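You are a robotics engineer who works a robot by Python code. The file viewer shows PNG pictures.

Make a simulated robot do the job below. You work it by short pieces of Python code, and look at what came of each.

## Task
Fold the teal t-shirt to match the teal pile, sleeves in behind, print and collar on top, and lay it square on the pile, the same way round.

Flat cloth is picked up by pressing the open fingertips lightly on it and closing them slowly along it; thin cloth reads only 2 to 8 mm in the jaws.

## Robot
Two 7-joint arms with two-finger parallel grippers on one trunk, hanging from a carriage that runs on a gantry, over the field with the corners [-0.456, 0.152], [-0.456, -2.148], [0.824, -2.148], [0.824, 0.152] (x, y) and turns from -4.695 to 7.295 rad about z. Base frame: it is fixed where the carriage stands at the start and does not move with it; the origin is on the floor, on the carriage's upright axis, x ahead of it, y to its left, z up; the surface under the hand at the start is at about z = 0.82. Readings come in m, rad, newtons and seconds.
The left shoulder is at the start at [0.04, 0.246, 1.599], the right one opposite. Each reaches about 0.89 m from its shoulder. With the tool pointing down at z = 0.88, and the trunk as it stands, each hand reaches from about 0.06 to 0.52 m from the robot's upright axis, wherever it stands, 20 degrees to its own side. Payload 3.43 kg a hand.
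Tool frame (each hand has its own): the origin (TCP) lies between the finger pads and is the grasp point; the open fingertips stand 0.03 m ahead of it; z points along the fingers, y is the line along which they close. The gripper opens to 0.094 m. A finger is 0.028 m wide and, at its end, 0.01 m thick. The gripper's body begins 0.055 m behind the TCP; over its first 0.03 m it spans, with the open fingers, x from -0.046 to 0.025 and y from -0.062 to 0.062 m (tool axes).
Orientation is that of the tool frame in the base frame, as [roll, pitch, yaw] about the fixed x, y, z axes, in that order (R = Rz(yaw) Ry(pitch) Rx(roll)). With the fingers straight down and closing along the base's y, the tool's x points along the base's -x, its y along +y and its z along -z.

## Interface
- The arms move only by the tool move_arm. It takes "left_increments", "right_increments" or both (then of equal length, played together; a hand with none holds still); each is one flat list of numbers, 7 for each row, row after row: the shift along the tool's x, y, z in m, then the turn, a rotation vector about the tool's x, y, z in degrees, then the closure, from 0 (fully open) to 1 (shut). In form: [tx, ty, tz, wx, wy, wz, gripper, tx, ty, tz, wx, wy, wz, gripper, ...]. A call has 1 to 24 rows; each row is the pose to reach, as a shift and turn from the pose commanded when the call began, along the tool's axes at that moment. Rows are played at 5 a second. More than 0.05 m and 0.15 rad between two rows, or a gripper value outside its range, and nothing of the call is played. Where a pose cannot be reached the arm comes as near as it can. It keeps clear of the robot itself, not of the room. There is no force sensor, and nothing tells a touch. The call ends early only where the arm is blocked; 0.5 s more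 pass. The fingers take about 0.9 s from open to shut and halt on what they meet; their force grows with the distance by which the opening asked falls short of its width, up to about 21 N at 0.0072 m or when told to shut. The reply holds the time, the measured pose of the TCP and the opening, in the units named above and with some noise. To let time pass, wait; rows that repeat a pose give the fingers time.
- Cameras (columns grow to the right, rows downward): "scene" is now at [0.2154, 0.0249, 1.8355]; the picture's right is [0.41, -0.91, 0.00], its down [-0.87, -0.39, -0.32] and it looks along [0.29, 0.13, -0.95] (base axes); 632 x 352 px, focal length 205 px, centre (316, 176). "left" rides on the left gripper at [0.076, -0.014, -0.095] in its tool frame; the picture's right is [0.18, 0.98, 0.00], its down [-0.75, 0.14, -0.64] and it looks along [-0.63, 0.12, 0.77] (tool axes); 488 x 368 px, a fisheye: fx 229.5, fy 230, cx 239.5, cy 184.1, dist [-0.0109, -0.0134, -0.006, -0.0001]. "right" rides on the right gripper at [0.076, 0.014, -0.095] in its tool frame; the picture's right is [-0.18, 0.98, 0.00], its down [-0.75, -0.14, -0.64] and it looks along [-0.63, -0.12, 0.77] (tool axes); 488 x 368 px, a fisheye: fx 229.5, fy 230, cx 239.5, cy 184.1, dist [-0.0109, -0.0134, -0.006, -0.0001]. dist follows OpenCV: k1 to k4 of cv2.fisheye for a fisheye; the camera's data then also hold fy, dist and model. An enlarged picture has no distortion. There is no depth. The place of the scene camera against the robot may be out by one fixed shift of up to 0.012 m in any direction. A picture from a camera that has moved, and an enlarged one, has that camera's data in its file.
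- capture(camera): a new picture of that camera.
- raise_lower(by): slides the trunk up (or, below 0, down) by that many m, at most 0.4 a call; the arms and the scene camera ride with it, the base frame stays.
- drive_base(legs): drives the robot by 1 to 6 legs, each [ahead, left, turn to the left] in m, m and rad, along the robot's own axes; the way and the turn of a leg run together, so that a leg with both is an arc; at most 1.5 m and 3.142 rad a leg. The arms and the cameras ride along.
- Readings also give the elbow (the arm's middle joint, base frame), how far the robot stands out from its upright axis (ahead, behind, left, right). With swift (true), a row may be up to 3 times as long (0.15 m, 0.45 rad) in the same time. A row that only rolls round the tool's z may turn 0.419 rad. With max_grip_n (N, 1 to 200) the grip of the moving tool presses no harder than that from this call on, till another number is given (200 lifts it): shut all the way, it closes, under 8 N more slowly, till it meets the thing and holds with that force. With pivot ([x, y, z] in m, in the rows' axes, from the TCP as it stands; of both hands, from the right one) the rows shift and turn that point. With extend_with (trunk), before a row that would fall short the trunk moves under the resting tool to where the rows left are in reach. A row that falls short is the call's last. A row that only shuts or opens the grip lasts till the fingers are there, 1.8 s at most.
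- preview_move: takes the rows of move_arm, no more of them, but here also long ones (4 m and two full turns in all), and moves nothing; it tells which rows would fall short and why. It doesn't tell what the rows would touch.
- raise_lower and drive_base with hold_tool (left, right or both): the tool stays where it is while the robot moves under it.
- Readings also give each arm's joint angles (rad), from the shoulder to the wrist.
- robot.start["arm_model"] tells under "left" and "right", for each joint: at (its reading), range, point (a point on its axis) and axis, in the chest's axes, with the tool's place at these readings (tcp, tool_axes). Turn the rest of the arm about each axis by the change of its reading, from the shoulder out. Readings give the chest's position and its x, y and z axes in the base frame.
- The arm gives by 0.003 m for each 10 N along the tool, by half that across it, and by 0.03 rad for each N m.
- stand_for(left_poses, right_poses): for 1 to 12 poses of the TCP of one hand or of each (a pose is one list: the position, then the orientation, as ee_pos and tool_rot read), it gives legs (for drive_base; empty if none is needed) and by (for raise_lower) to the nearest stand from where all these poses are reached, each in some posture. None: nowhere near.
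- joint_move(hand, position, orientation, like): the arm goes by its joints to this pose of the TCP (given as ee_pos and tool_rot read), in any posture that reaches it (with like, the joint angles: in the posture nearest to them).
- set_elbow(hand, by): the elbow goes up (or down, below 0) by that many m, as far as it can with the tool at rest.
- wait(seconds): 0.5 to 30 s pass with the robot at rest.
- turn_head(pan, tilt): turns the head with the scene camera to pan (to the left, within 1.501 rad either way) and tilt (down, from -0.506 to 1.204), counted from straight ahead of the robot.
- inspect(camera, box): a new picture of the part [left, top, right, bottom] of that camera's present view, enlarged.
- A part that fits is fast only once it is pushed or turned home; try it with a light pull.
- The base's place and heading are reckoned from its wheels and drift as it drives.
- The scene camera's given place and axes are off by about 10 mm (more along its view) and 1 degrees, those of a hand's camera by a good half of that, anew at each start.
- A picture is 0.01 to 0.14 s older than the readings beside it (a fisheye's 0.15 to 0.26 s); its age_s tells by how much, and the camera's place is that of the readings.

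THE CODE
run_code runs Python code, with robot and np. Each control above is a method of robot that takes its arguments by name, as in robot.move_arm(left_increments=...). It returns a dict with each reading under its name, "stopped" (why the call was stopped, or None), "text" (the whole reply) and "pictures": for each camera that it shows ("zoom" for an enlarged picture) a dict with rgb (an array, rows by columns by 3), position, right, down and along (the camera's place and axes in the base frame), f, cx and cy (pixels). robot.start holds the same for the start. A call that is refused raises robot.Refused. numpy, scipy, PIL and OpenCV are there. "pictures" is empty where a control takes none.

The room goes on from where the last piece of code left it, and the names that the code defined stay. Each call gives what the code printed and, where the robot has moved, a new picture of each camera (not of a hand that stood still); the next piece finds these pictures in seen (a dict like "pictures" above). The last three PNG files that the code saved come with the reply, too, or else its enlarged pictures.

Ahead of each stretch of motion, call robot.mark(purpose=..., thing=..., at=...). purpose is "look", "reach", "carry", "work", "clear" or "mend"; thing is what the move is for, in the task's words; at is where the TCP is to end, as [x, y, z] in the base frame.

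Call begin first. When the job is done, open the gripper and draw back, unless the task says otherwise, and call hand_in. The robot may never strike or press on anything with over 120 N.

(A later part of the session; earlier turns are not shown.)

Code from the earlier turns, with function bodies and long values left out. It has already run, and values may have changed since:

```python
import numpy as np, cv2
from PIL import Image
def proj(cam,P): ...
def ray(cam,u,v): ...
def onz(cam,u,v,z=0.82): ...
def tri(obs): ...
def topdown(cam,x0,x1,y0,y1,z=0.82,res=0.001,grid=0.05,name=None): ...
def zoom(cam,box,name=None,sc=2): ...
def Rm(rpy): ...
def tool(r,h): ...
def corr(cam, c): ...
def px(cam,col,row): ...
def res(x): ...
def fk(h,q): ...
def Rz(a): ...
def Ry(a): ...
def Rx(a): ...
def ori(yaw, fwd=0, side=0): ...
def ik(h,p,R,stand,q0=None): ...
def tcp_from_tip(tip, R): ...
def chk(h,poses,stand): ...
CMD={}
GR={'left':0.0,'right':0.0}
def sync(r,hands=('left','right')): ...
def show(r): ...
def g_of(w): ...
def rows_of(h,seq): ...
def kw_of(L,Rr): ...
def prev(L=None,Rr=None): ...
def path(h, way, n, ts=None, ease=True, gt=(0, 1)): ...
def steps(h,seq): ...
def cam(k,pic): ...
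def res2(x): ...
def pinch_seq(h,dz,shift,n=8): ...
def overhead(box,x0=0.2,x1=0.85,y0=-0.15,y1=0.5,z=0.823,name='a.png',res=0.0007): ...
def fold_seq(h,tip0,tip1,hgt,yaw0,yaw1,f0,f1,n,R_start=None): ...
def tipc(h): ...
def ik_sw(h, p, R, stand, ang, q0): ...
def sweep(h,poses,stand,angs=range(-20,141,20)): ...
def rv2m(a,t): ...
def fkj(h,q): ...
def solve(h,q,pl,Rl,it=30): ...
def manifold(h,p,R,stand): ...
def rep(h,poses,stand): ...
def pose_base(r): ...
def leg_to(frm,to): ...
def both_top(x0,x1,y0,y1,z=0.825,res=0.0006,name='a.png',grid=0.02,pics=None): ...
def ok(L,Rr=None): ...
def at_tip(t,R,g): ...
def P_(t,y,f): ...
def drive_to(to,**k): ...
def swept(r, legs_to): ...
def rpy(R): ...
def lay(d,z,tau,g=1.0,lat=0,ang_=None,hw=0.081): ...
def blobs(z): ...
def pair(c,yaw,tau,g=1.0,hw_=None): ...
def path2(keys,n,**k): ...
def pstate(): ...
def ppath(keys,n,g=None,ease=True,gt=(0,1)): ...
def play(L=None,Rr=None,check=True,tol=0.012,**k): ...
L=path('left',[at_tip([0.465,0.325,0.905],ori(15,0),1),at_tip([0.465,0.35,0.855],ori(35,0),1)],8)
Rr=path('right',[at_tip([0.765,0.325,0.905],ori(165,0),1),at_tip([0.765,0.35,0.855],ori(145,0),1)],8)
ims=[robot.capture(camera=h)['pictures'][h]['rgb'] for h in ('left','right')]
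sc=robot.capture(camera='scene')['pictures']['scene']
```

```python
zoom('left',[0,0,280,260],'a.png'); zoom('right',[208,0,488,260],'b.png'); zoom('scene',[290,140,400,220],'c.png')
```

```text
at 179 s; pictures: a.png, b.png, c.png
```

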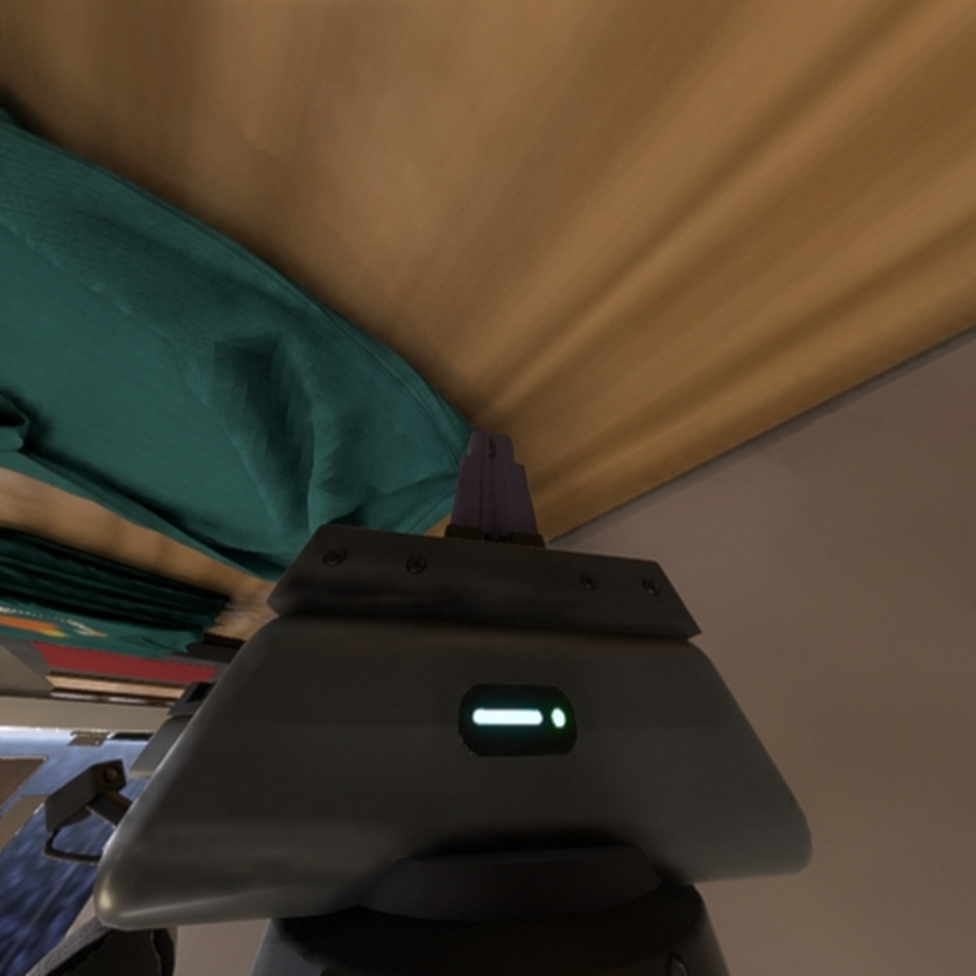

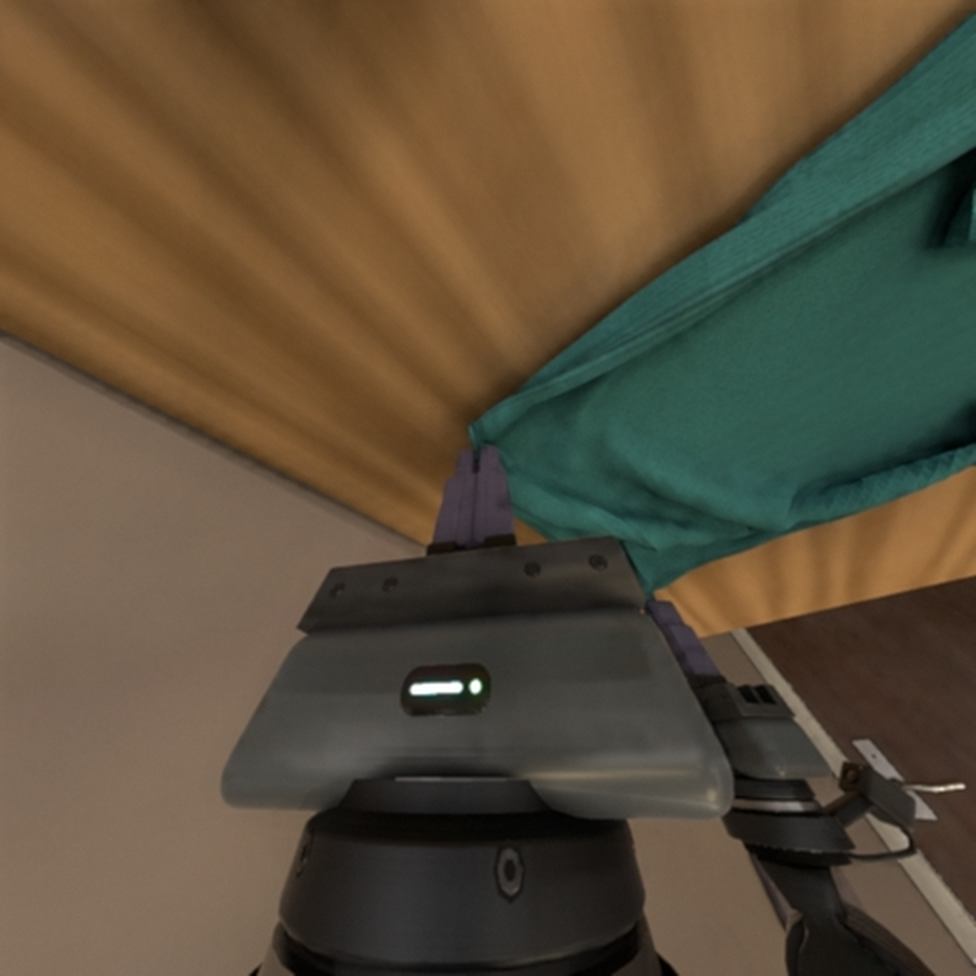

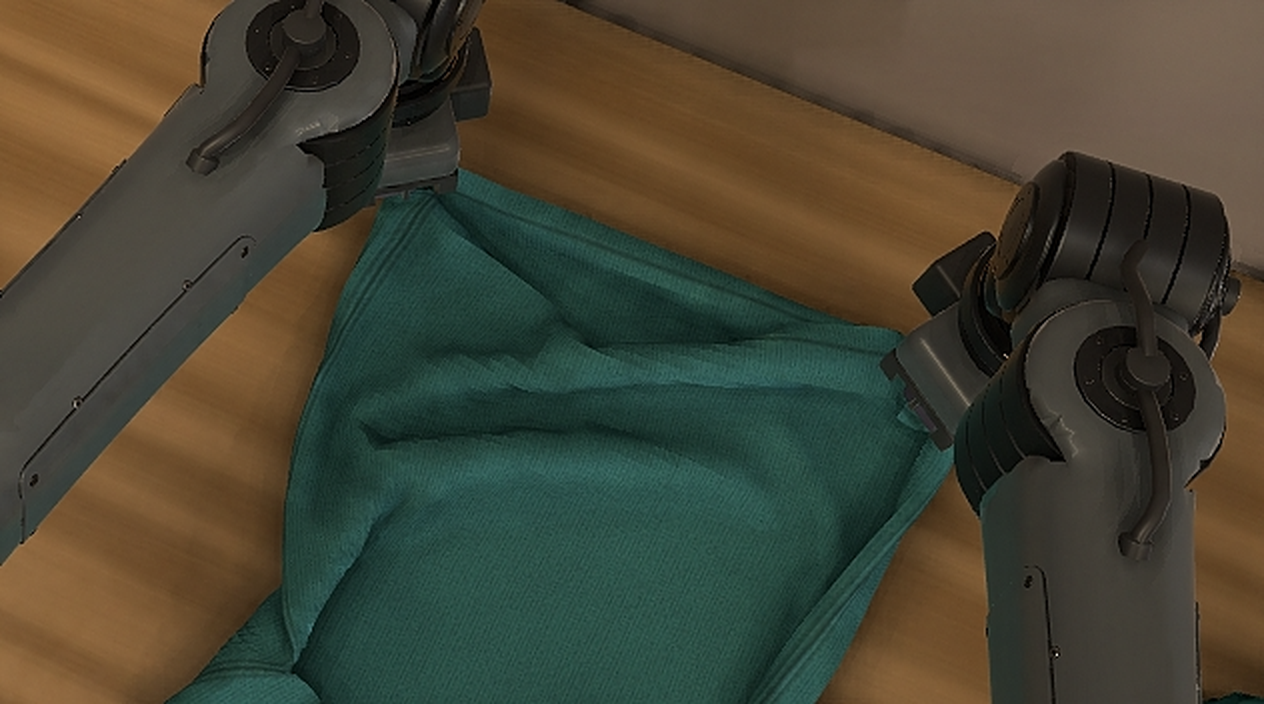

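```python
robot.mark(purpose='work',thing='teal t-shirt (draw the hem straight)',at=[0.615,0.39,0.885])
r=robot.drive_base(legs=[[0.04,0,0]]); sync(r); show(r); print(pose_base(r)); print(CMD['left'][0],CMD['right'][0])
zc=overhead([240,130,400,310],x0=0.35,x1=0.9,y0=-0.15,y1=0.48,z=0.823,name='a.png',res=0.0007)
zoom('scene',[280,140,390,220],'c.png')
```

```text
t 180.8 stopped None base [0.6216, -0.1474, 1.564] chest [0.6208, -0.1479, 1.4817] out [0.591, 0.094, 0.308, 0.309]
  left [0.4632 0.3876 0.8848] dev [0. 0. 0.] ang 0.0 w 0.0016 q [0.377, -0.086, -0.15, 0.976, 0.108, -1.358, -0.89] elb [0.4118, 0.0463, 1.1794]
  right [0.7645 0.3881 0.8857] dev [0. 0. 0.] ang 0.0 w 0.0035 q [0.396, -0.103, -0.182, 0.942, 0.115, -1.349, -0.873] elb [0.83, 0.0497, 1.1841]
[ 0.6208 -0.1479 89.7479  1.4817]
[0.4632 0.3876 0.8848] [0.7645 0.3881 0.8857]
at 181 s; pictures: scene, right, left, a.png, c.png
```

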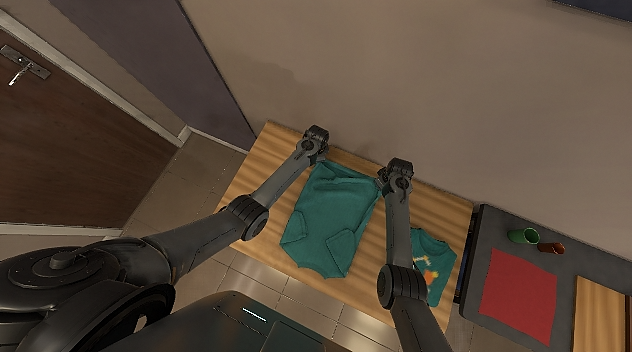

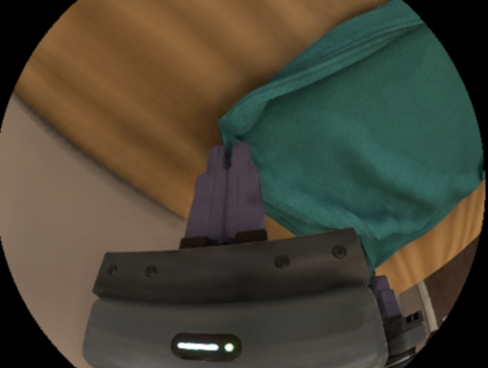

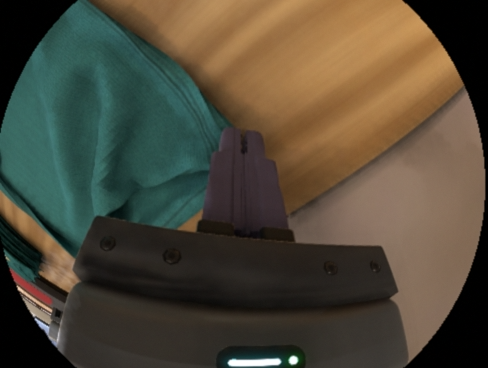

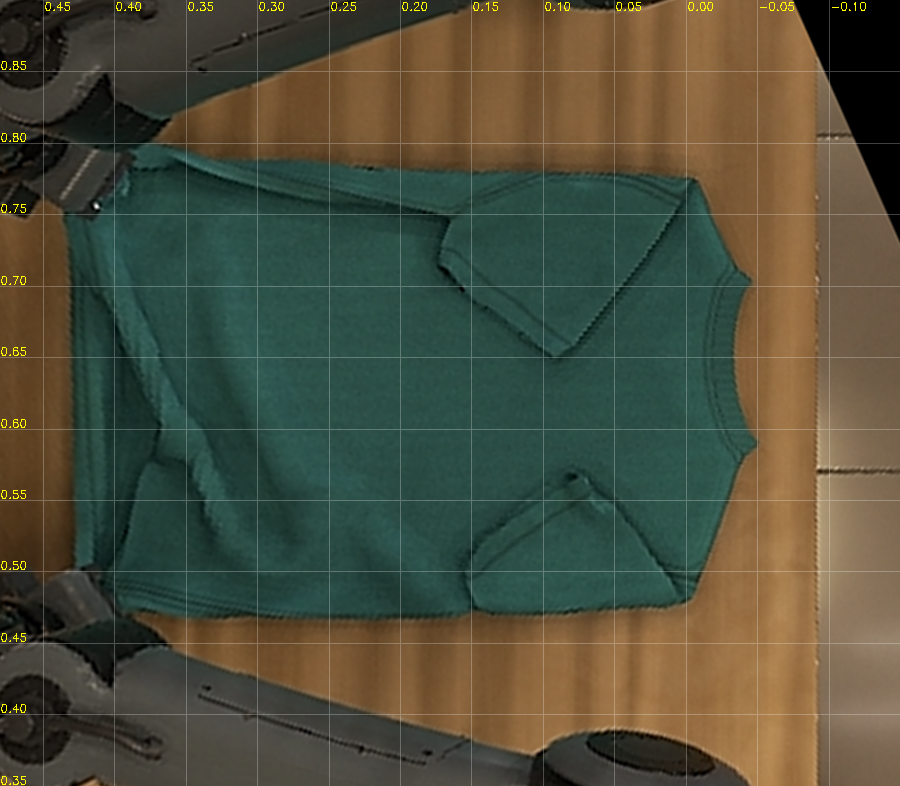

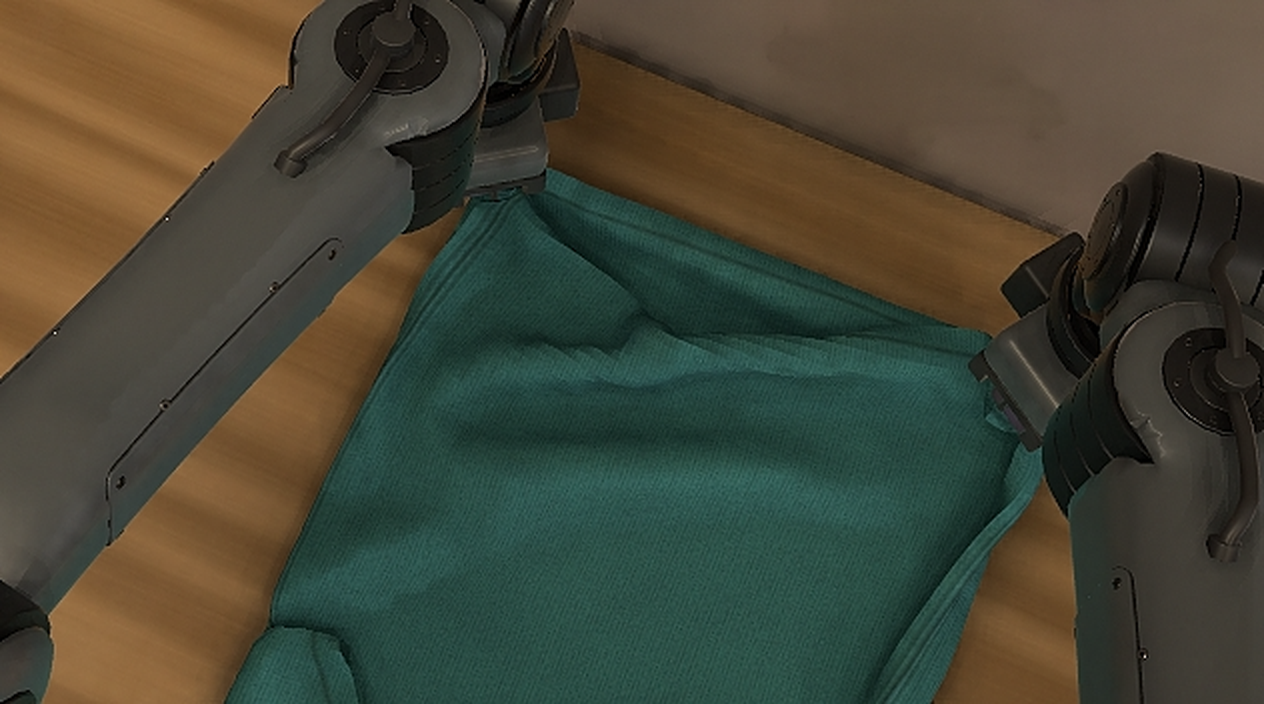

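```python
L=path('left',[at_tip([0.49,0.39,0.874],ori(62,0),1),at_tip([0.535,0.393,0.876],ori(100,0),1),at_tip([0.578,0.396,0.848],ori(135,0),1)],16)
print(steps('left',L)); prev(L,None)
rep('left',[(L[i][0],L[i][1]) for i in (5,10,15)],(0.6208,-0.148,89.75,1.482))
```

```text
(np.float64(0.010733602425891029), 0.15122730492121206)
every row is in reach
left [0.5  0.39 0.9 ] best margin 0.52 q [ 1.17  0.11 -2.01  0.79 -0.95  0.03  2.03] elbow [0.37 0.2  1.34] y range 0.05..0.22 q3 -2.5..0.2
left [0.55 0.39 0.9 ] best margin 0.41 q [ 0.79  0.   -0.82  0.56 -1.   -0.9   1.91] elbow [0.4  0.15 1.26] y range 0.06..0.20 q3 -2.3..0.0
left [0.58 0.4  0.88] best margin 0.29 q [ 0.72 -0.11 -0.59  0.46 -0.64 -1.04  1.89] elbow [0.43 0.13 1.25] y range 0.09..0.16 q3 -0.9..0.4
at 181 s; pictures: scene
```

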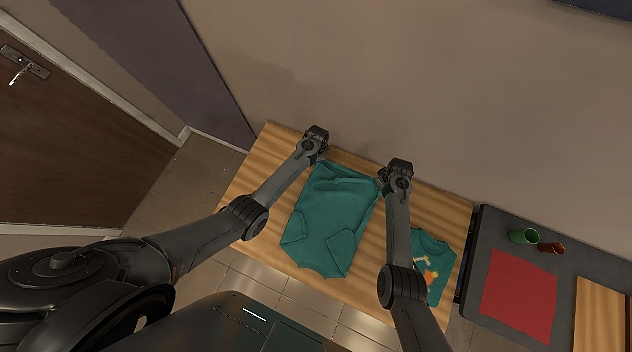

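```python
L=path('left',[at_tip([0.49,0.39,0.874],ori(62,0),1),at_tip([0.535,0.393,0.876],ori(100,0),1),at_tip([0.578,0.396,0.848],ori(135,0),1)],17)
robot.mark(purpose='work',thing='teal t-shirt (fold left side in at the hem)',at=L[-1][0].tolist())
r=play(L,None)
zc=overhead([240,130,400,310],x0=0.35,x1=0.9,y0=-0.15,y1=0.48,z=0.823,name='a.png',res=0.0007)
zoom('scene',[280,140,390,220],'c.png')
both_top(0.42,0.82,0.15,0.48,z=0.824,res=0.0006,name='b.png')
```

```text
t 186.1 stopped None base [0.6216, -0.1472, 1.564] chest [0.6218, -0.1482, 1.4821] out [0.597, 0.094, 0.314, 0.309]
  left [0.5784 0.3965 0.8788] dev [0.4 0.5 0.8] ang 0.3 w 0.0016 q [0.553, -0.195, -0.333, 0.656, -0.045, -1.239, 1.213] elb [0.4518, 0.0899, 1.2148]
  right [0.7654 0.3898 0.8855] dev [ 0.9  1.7 -0.2] ang 0.0 w 0.0035 q [0.396, -0.103, -0.183, 0.946, 0.117, -1.351, -0.873] elb [0.83, 0.0497, 1.1841]
at 186 s; pictures: scene, left, a.png, c.png, b.png
```

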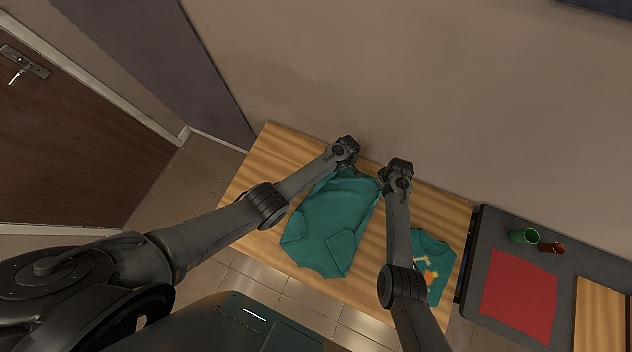

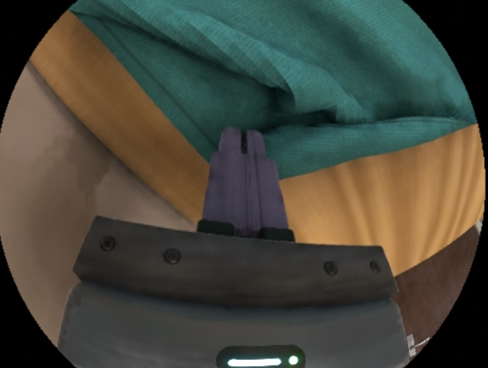

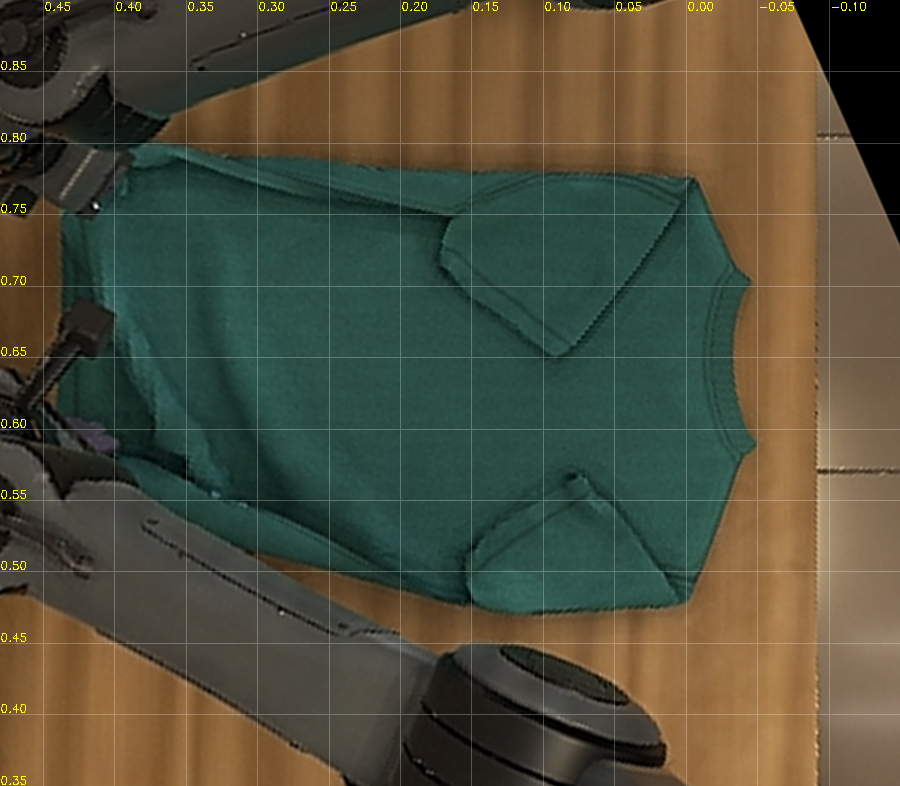

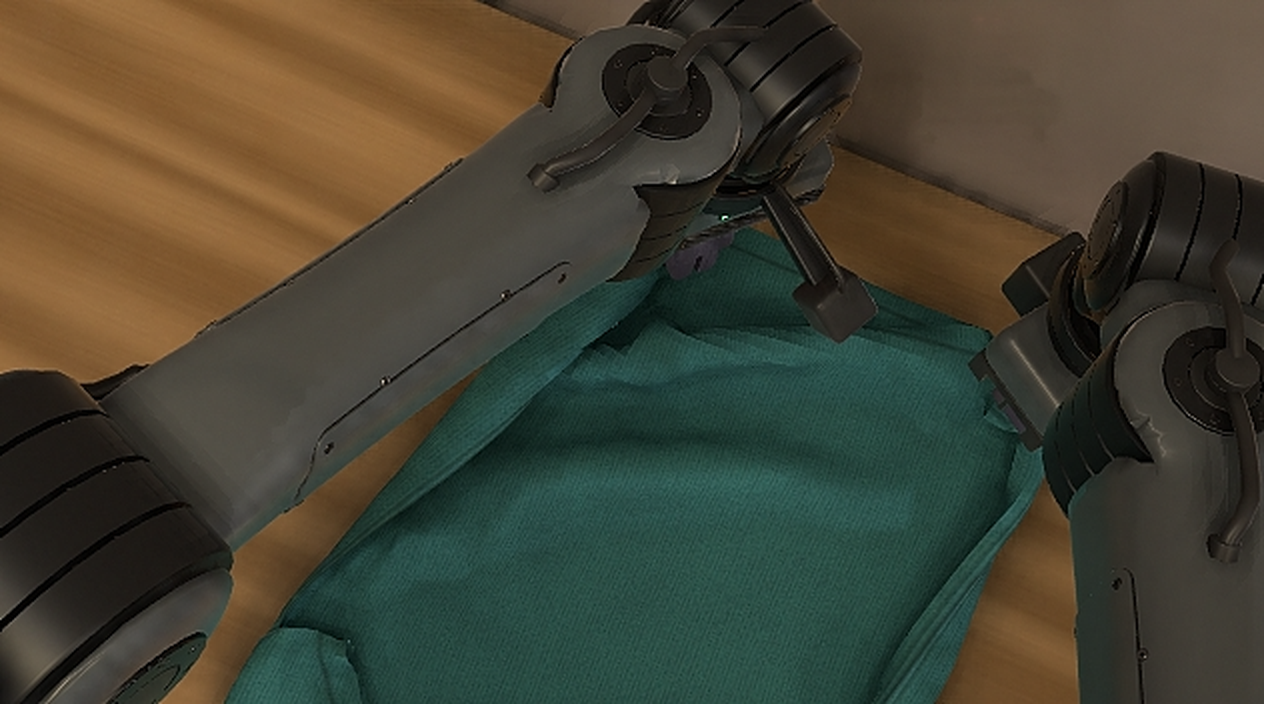

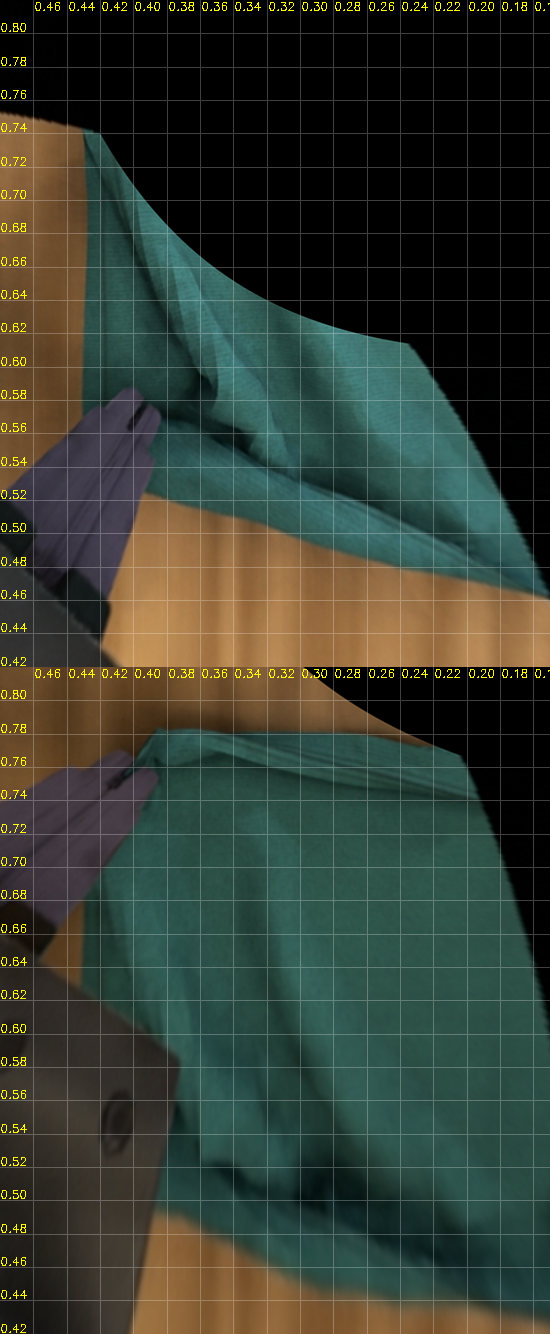

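```python
zoom('left',[90,0,400,200],'a.png'); zoom('right',[220,60,440,280],'b.png'); zoom('scene',[330,158,385,198],'c.png')
```

```text
at 186 s; pictures: a.png, b.png, c.png
```

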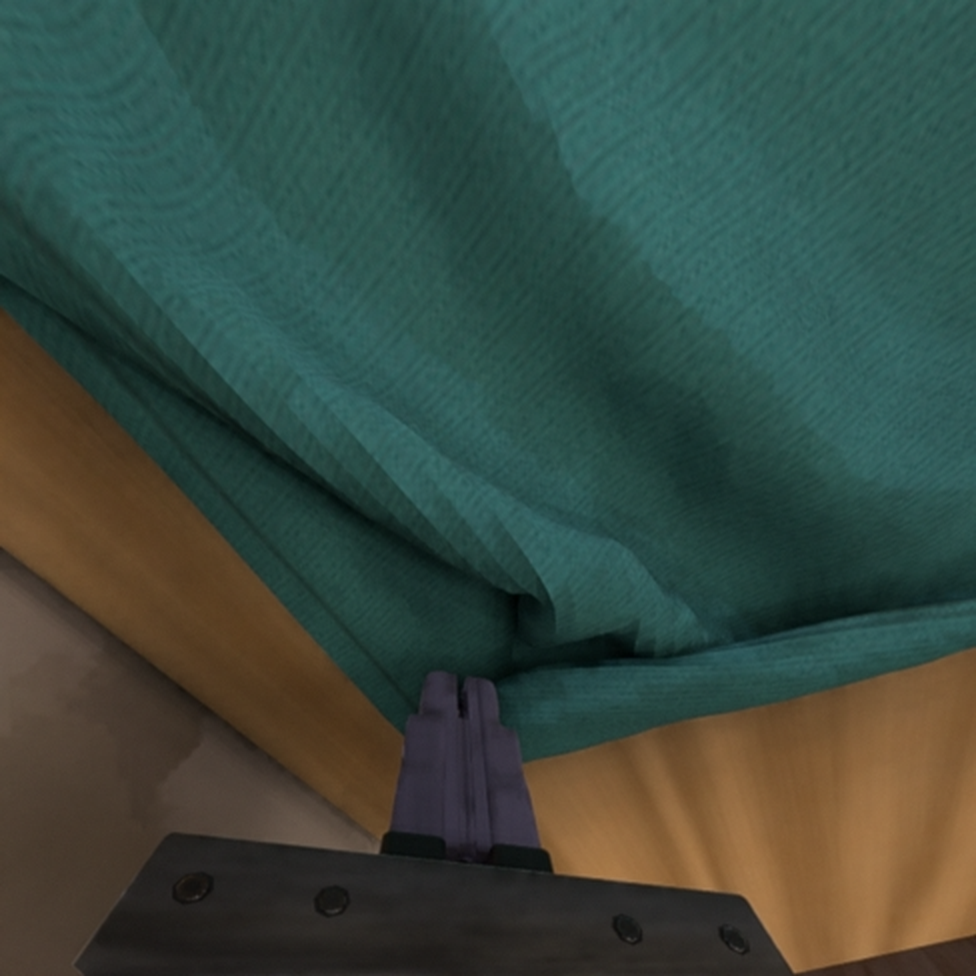

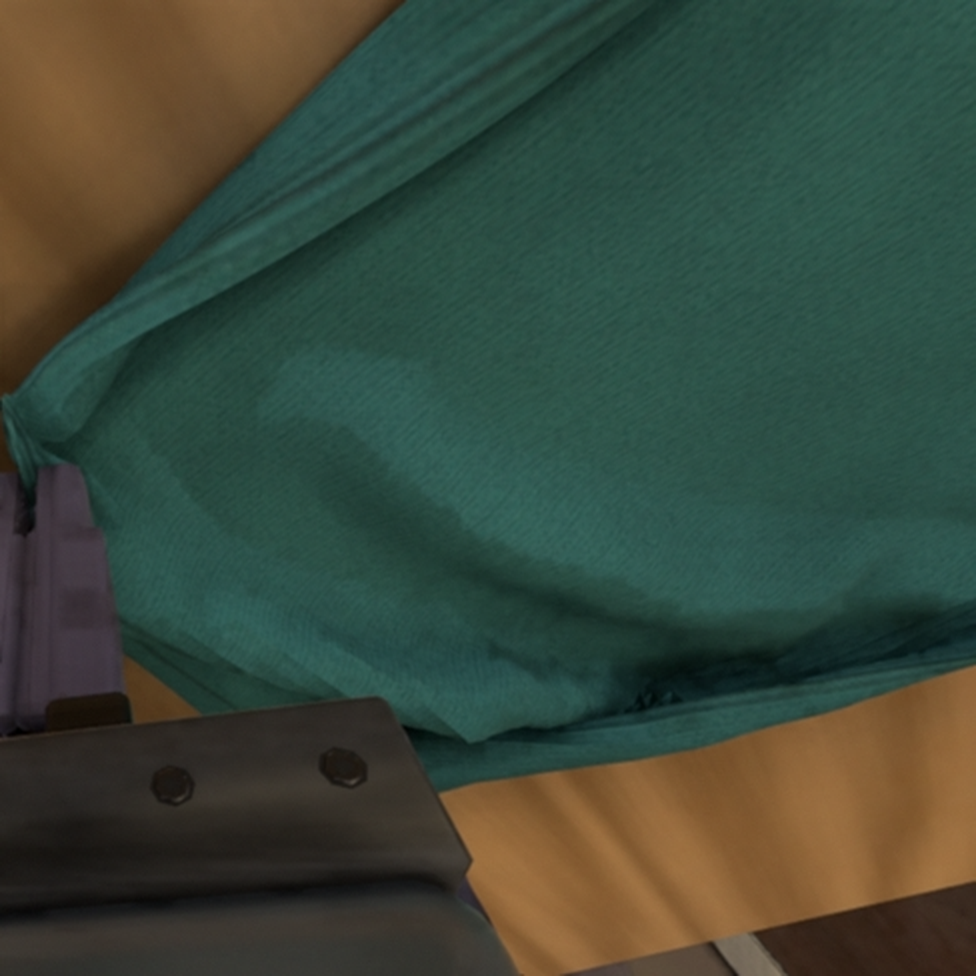

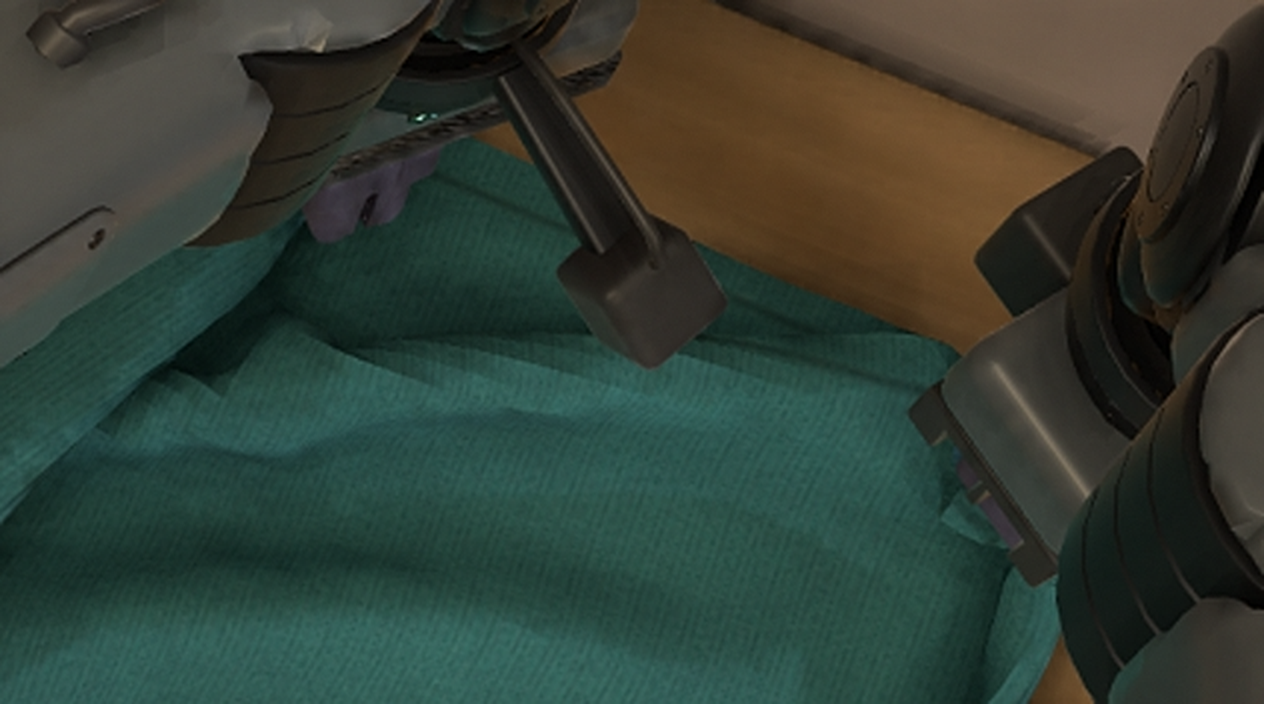

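```python
L=path('left',[at_tip([0.592,0.396,0.831],ori(135,0),1)],4)
p,R,_=L[-1]
L+= [(p,R,g_of(0.02)),(p,R,g_of(0.02))]
robot.mark(purpose='work',thing='teal t-shirt (set left hem corner down)',at=p.tolist())
r=play(L,None)
zc=overhead([240,130,400,310],x0=0.35,x1=0.9,y0=-0.15,y1=0.48,z=0.826,name='a.png',res=0.0007)
zoom('left',[90,0,400,200],'b.png')
```

```text
t 187.7 stopped None base [0.6216, -0.1472, 1.564] chest [0.6218, -0.1482, 1.4821] out [0.596, 0.094, 0.316, 0.309]
  left [0.5912 0.397  0.8629] dev [-0.8  1.   1.9] ang 0.1 w 0.0196 q [0.646, -0.246, -0.328, 0.428, -0.023, -1.115, 1.22] elb [0.4677, 0.1141, 1.239]
  right [0.7653 0.3899 0.8855] dev [ 0.8  1.8 -0.2] ang 0.0 w 0.0035 q [0.396, -0.103, -0.183, 0.946, 0.117, -1.351, -0.873] elb [0.83, 0.0497, 1.1841]
at 188 s; pictures: scene, left, a.png, b.png
```

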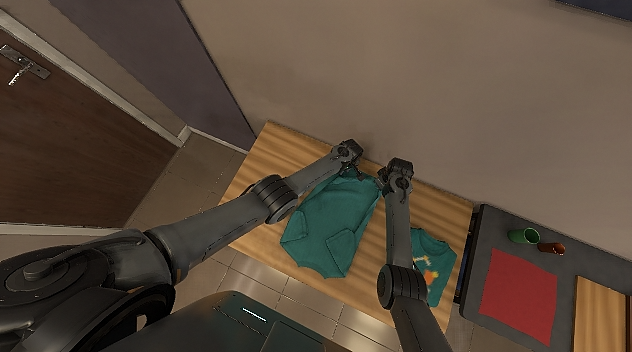

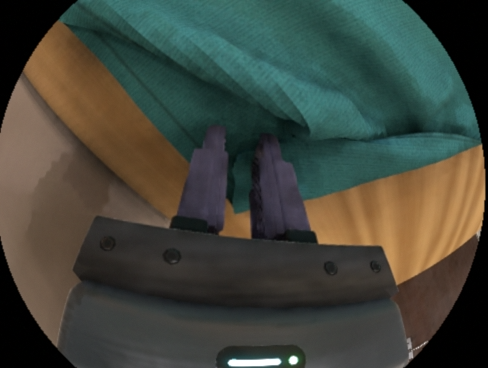

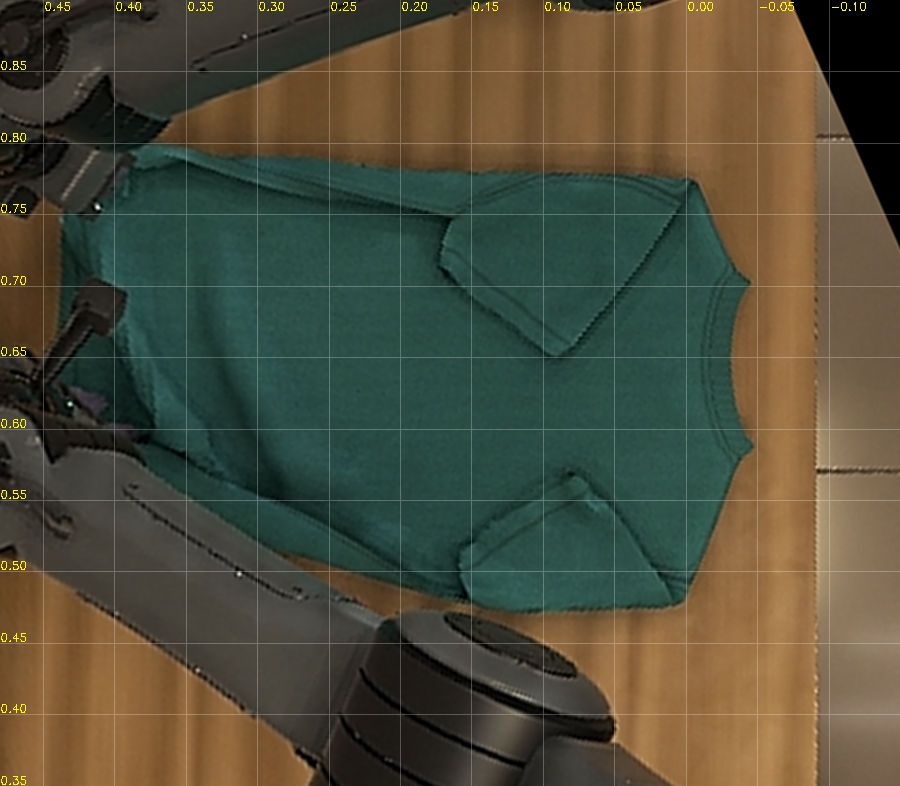

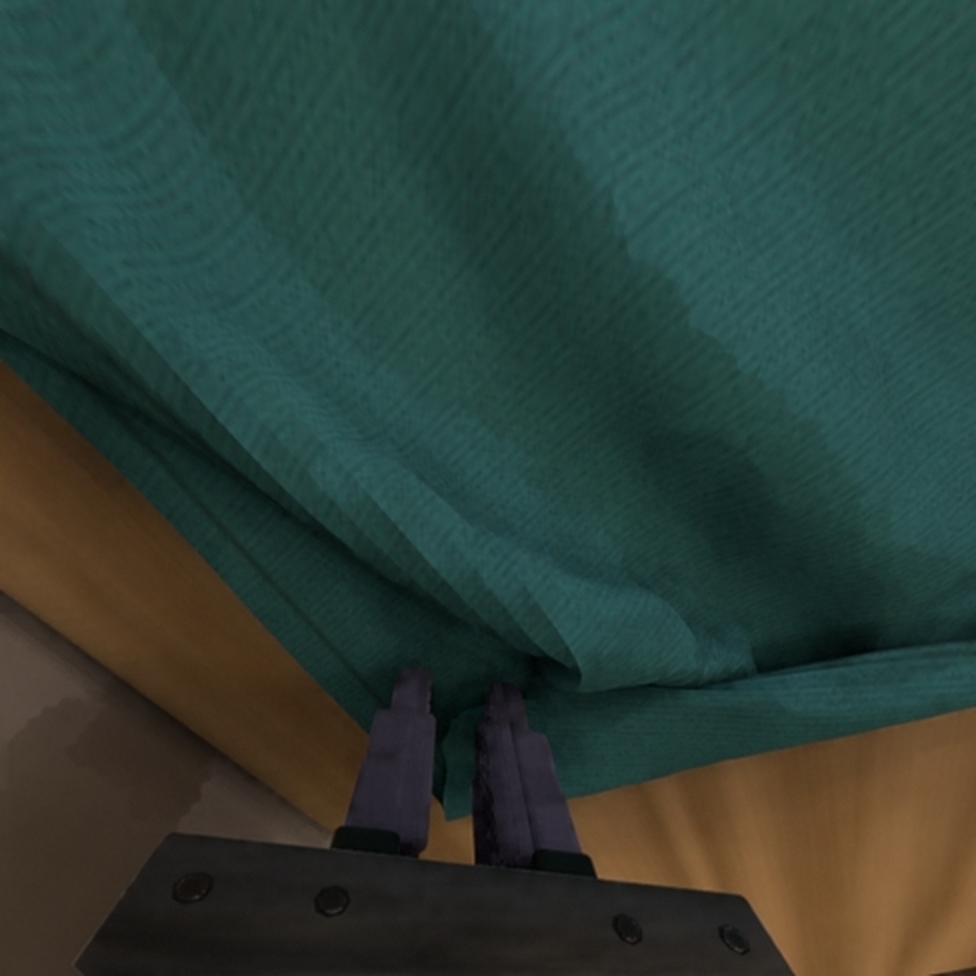

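```python
g=g_of(0.036)
L=path('left',[at_tip([0.595,0.385,0.868],ori(132,0),g),at_tip([0.64,0.23,0.885],ori(108,0),g),at_tip([0.68,0.088,0.862],ori(90,0),g)],13,gt=(0.25,0.7))
print(steps('left',L)); prev(L,None)
rep('left',[(L[i][0],L[i][1]) for i in (6,12)],(0.6218,-0.148,89.75,1.482))
```

```text
(np.float64(0.04000392862614956), 0.08858663529483966)
every row is in reach
left [0.64 0.24 0.91] best margin 0.36 q [ 0.28 -0.04 -0.59  1.25 -1.08 -1.44  2.  ] elbow [0.41 0.01 1.16] y range -0.05..0.17 q3 -0.5..-1.7
left [0.68 0.09 0.89] best margin 0.47 q [-0.03  0.07 -0.97  1.57 -0.23 -1.49  1.2 ] elbow [ 0.38 -0.1   1.14] y range -0.16..0.14 q3 -0.7..-1.9
at 188 s; pictures: scene
```

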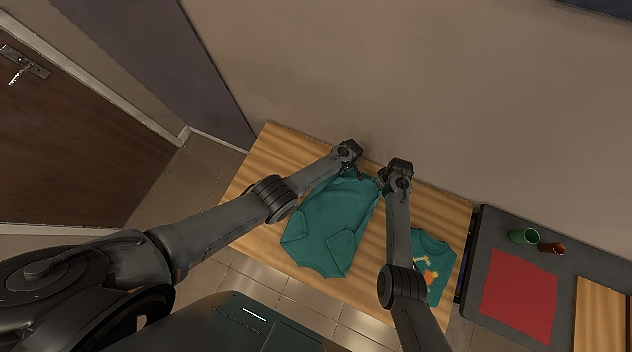

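```python
robot.mark(purpose='reach',thing='teal t-shirt (right sleeve)',at=[0.68,0.088,0.857])
r=play(L,None)
zc=overhead([240,130,400,310],x0=0.35,x1=0.9,y0=-0.15,y1=0.48,z=0.826,name='a.png',res=0.0007)
pc=robot.capture(camera='left')['pictures']['left']
topdown(cam('left',pc),0.44,0.84,-0.1,0.3,z=0.828,res=0.0005,name='b.png',grid=0.02)
zoom('scene',[300,150,390,210],'c.png')
```

```text
t 190.8 stopped None base [0.6216, -0.1472, 1.564] chest [0.6218, -0.1482, 1.4821] out [0.592, 0.094, 0.32, 0.309]
  left [0.6803 0.0871 0.89  ] dev [ 0.3 -0.9 -2. ] ang 0.3 w 0.0358 q [-0.03, 0.075, -0.988, 1.566, -0.138, -1.485, 1.131] elb [0.3785, -0.0998, 1.1428]
  right [0.7653 0.39   0.8856] dev [ 0.8  1.9 -0.1] ang 0.1 w 0.0035 q [0.396, -0.103, -0.183, 0.946, 0.117, -1.351, -0.873] elb [0.83, 0.0497, 1.1841]
at 191 s; pictures: scene, left, a.png, b.png, c.png
```

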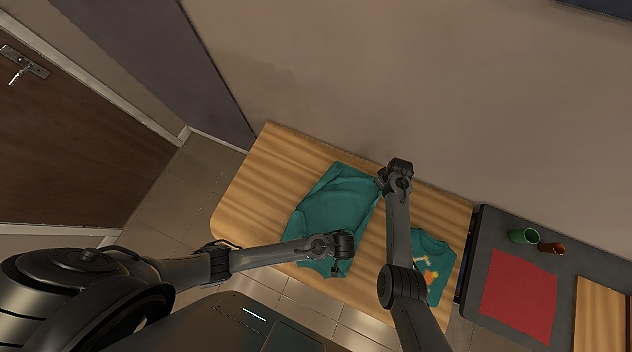

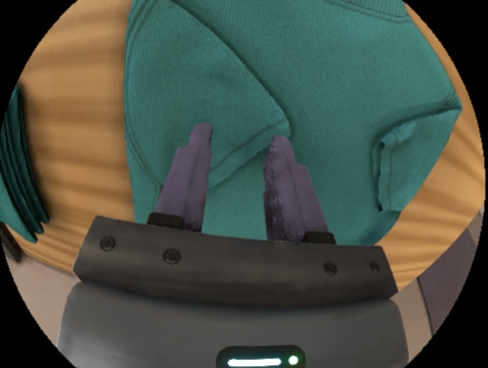

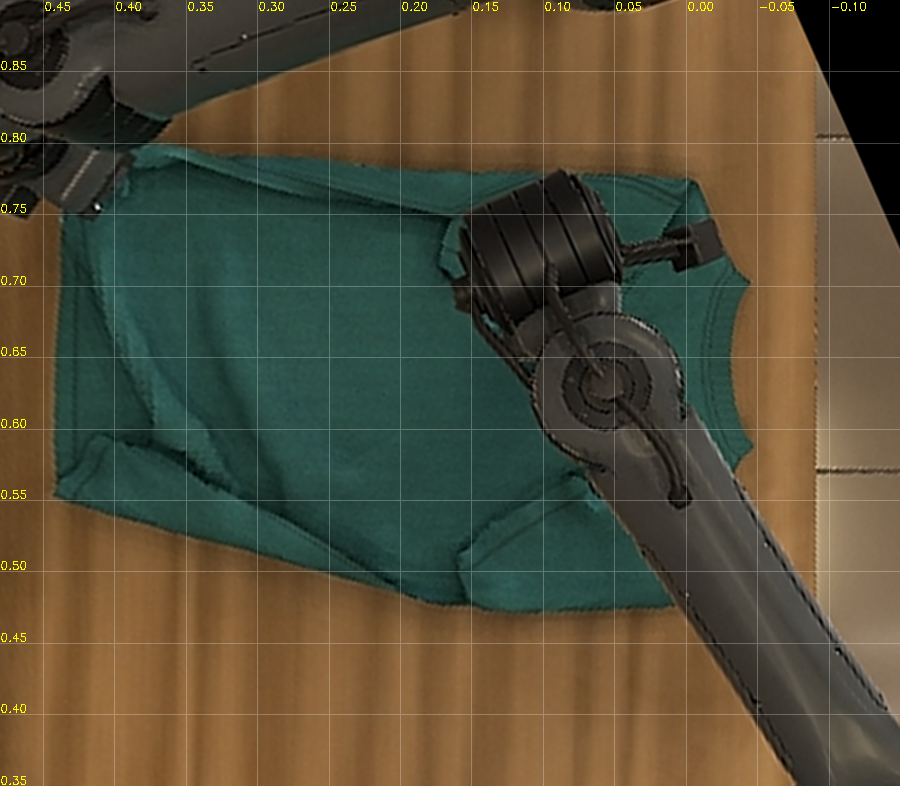

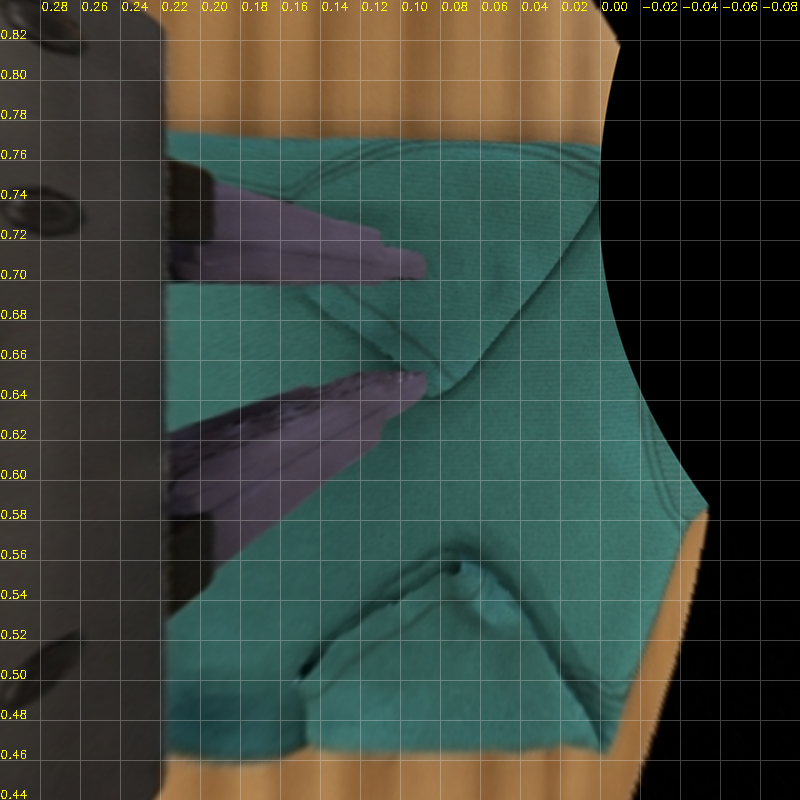

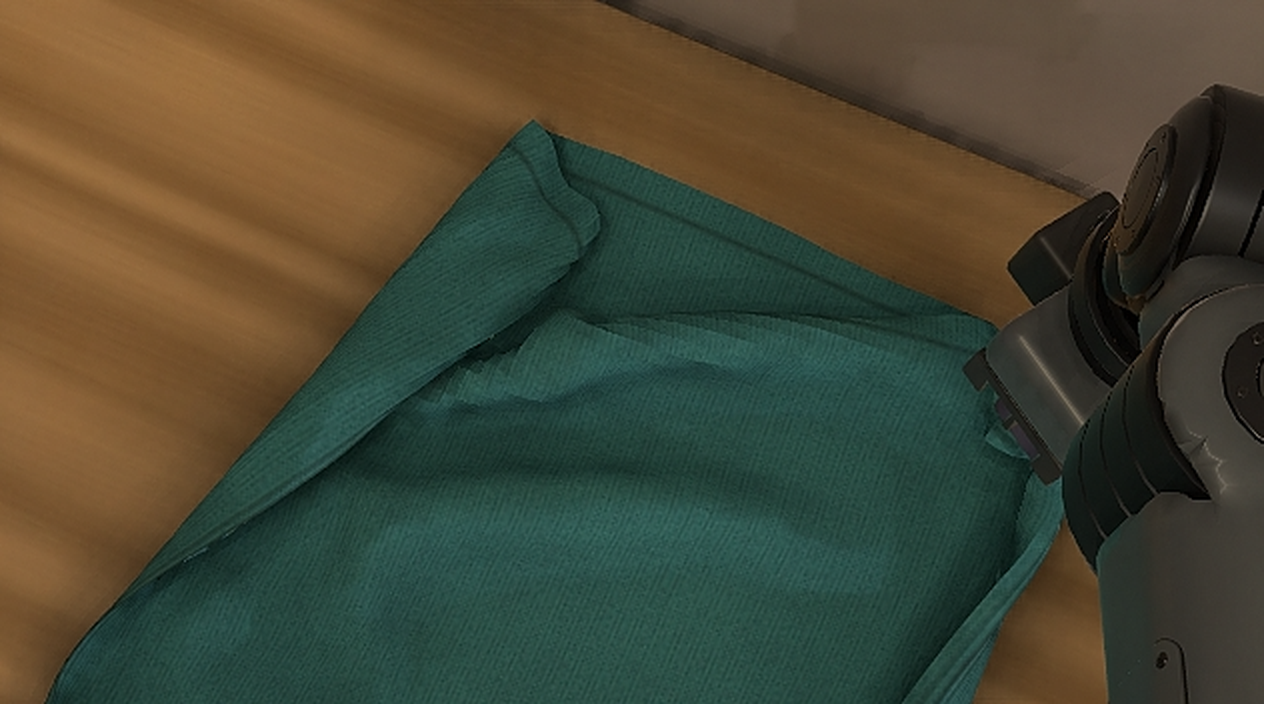

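```python
z1=zoom('scene',[333,157,387,197],'a.png')
im=np.array(Image.open('a.png')).astype(float); im=np.clip((im-15)*2.2,0,255).astype(np.uint8); Image.fromarray(im).save('a.png')
z2=zoom('right',[215,130,400,260],'b.png')
im=np.array(Image.open('b.png')).astype(float); im=np.clip((im-15)*2.0,0,255).astype(np.uint8); Image.fromarray(im).save('b.png')
```

```text
at 191 s; pictures: a.png, b.png
```

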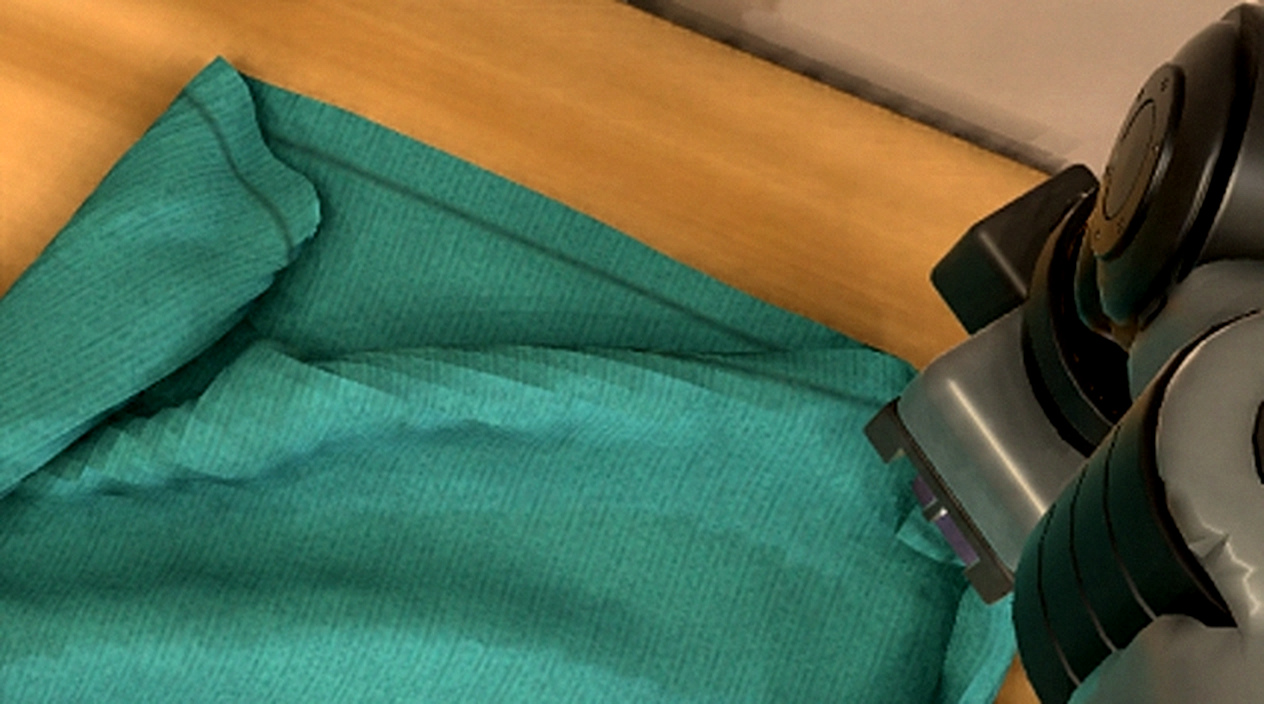

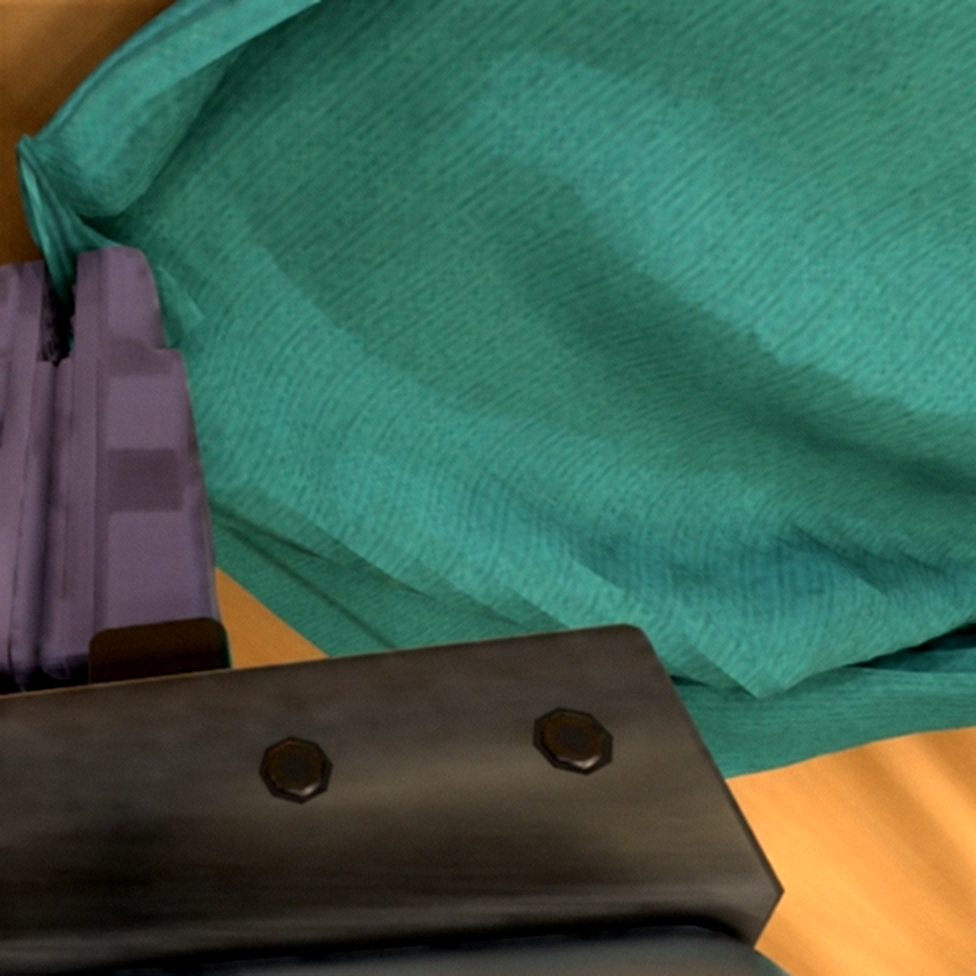

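```python
g=GR['left']
L=path('left',[at_tip([0.688,0.083,0.8265],ori(90,0),g)],5)
r=play(L,None)
print('tip z',r['left_ee_pos'][2]-0.03)
zoom('left',[140,60,360,240],'a.png')
```

```text
t 192.1 stopped None base [0.6216, -0.1472, 1.564] chest [0.6209, -0.1483, 1.4834] out [0.592, 0.094, 0.319, 0.309]
  left [0.6887 0.0842 0.8565] dev [0.7 1.2 0. ] ang 0.2 w 0.0358 q [0.016, 0.051, -1.026, 1.426, -0.197, -1.384, 1.227] elb [0.3821, -0.0865, 1.1432]
  right [0.7653 0.3899 0.8856] dev [ 0.8  1.8 -0.1] ang 0.0 w 0.0035 q [0.398, -0.103, -0.182, 0.942, 0.115, -1.349, -0.873] elb [0.8292, 0.05, 1.1865]
tip z 0.8265
at 192 s; pictures: scene, left, a.png
```

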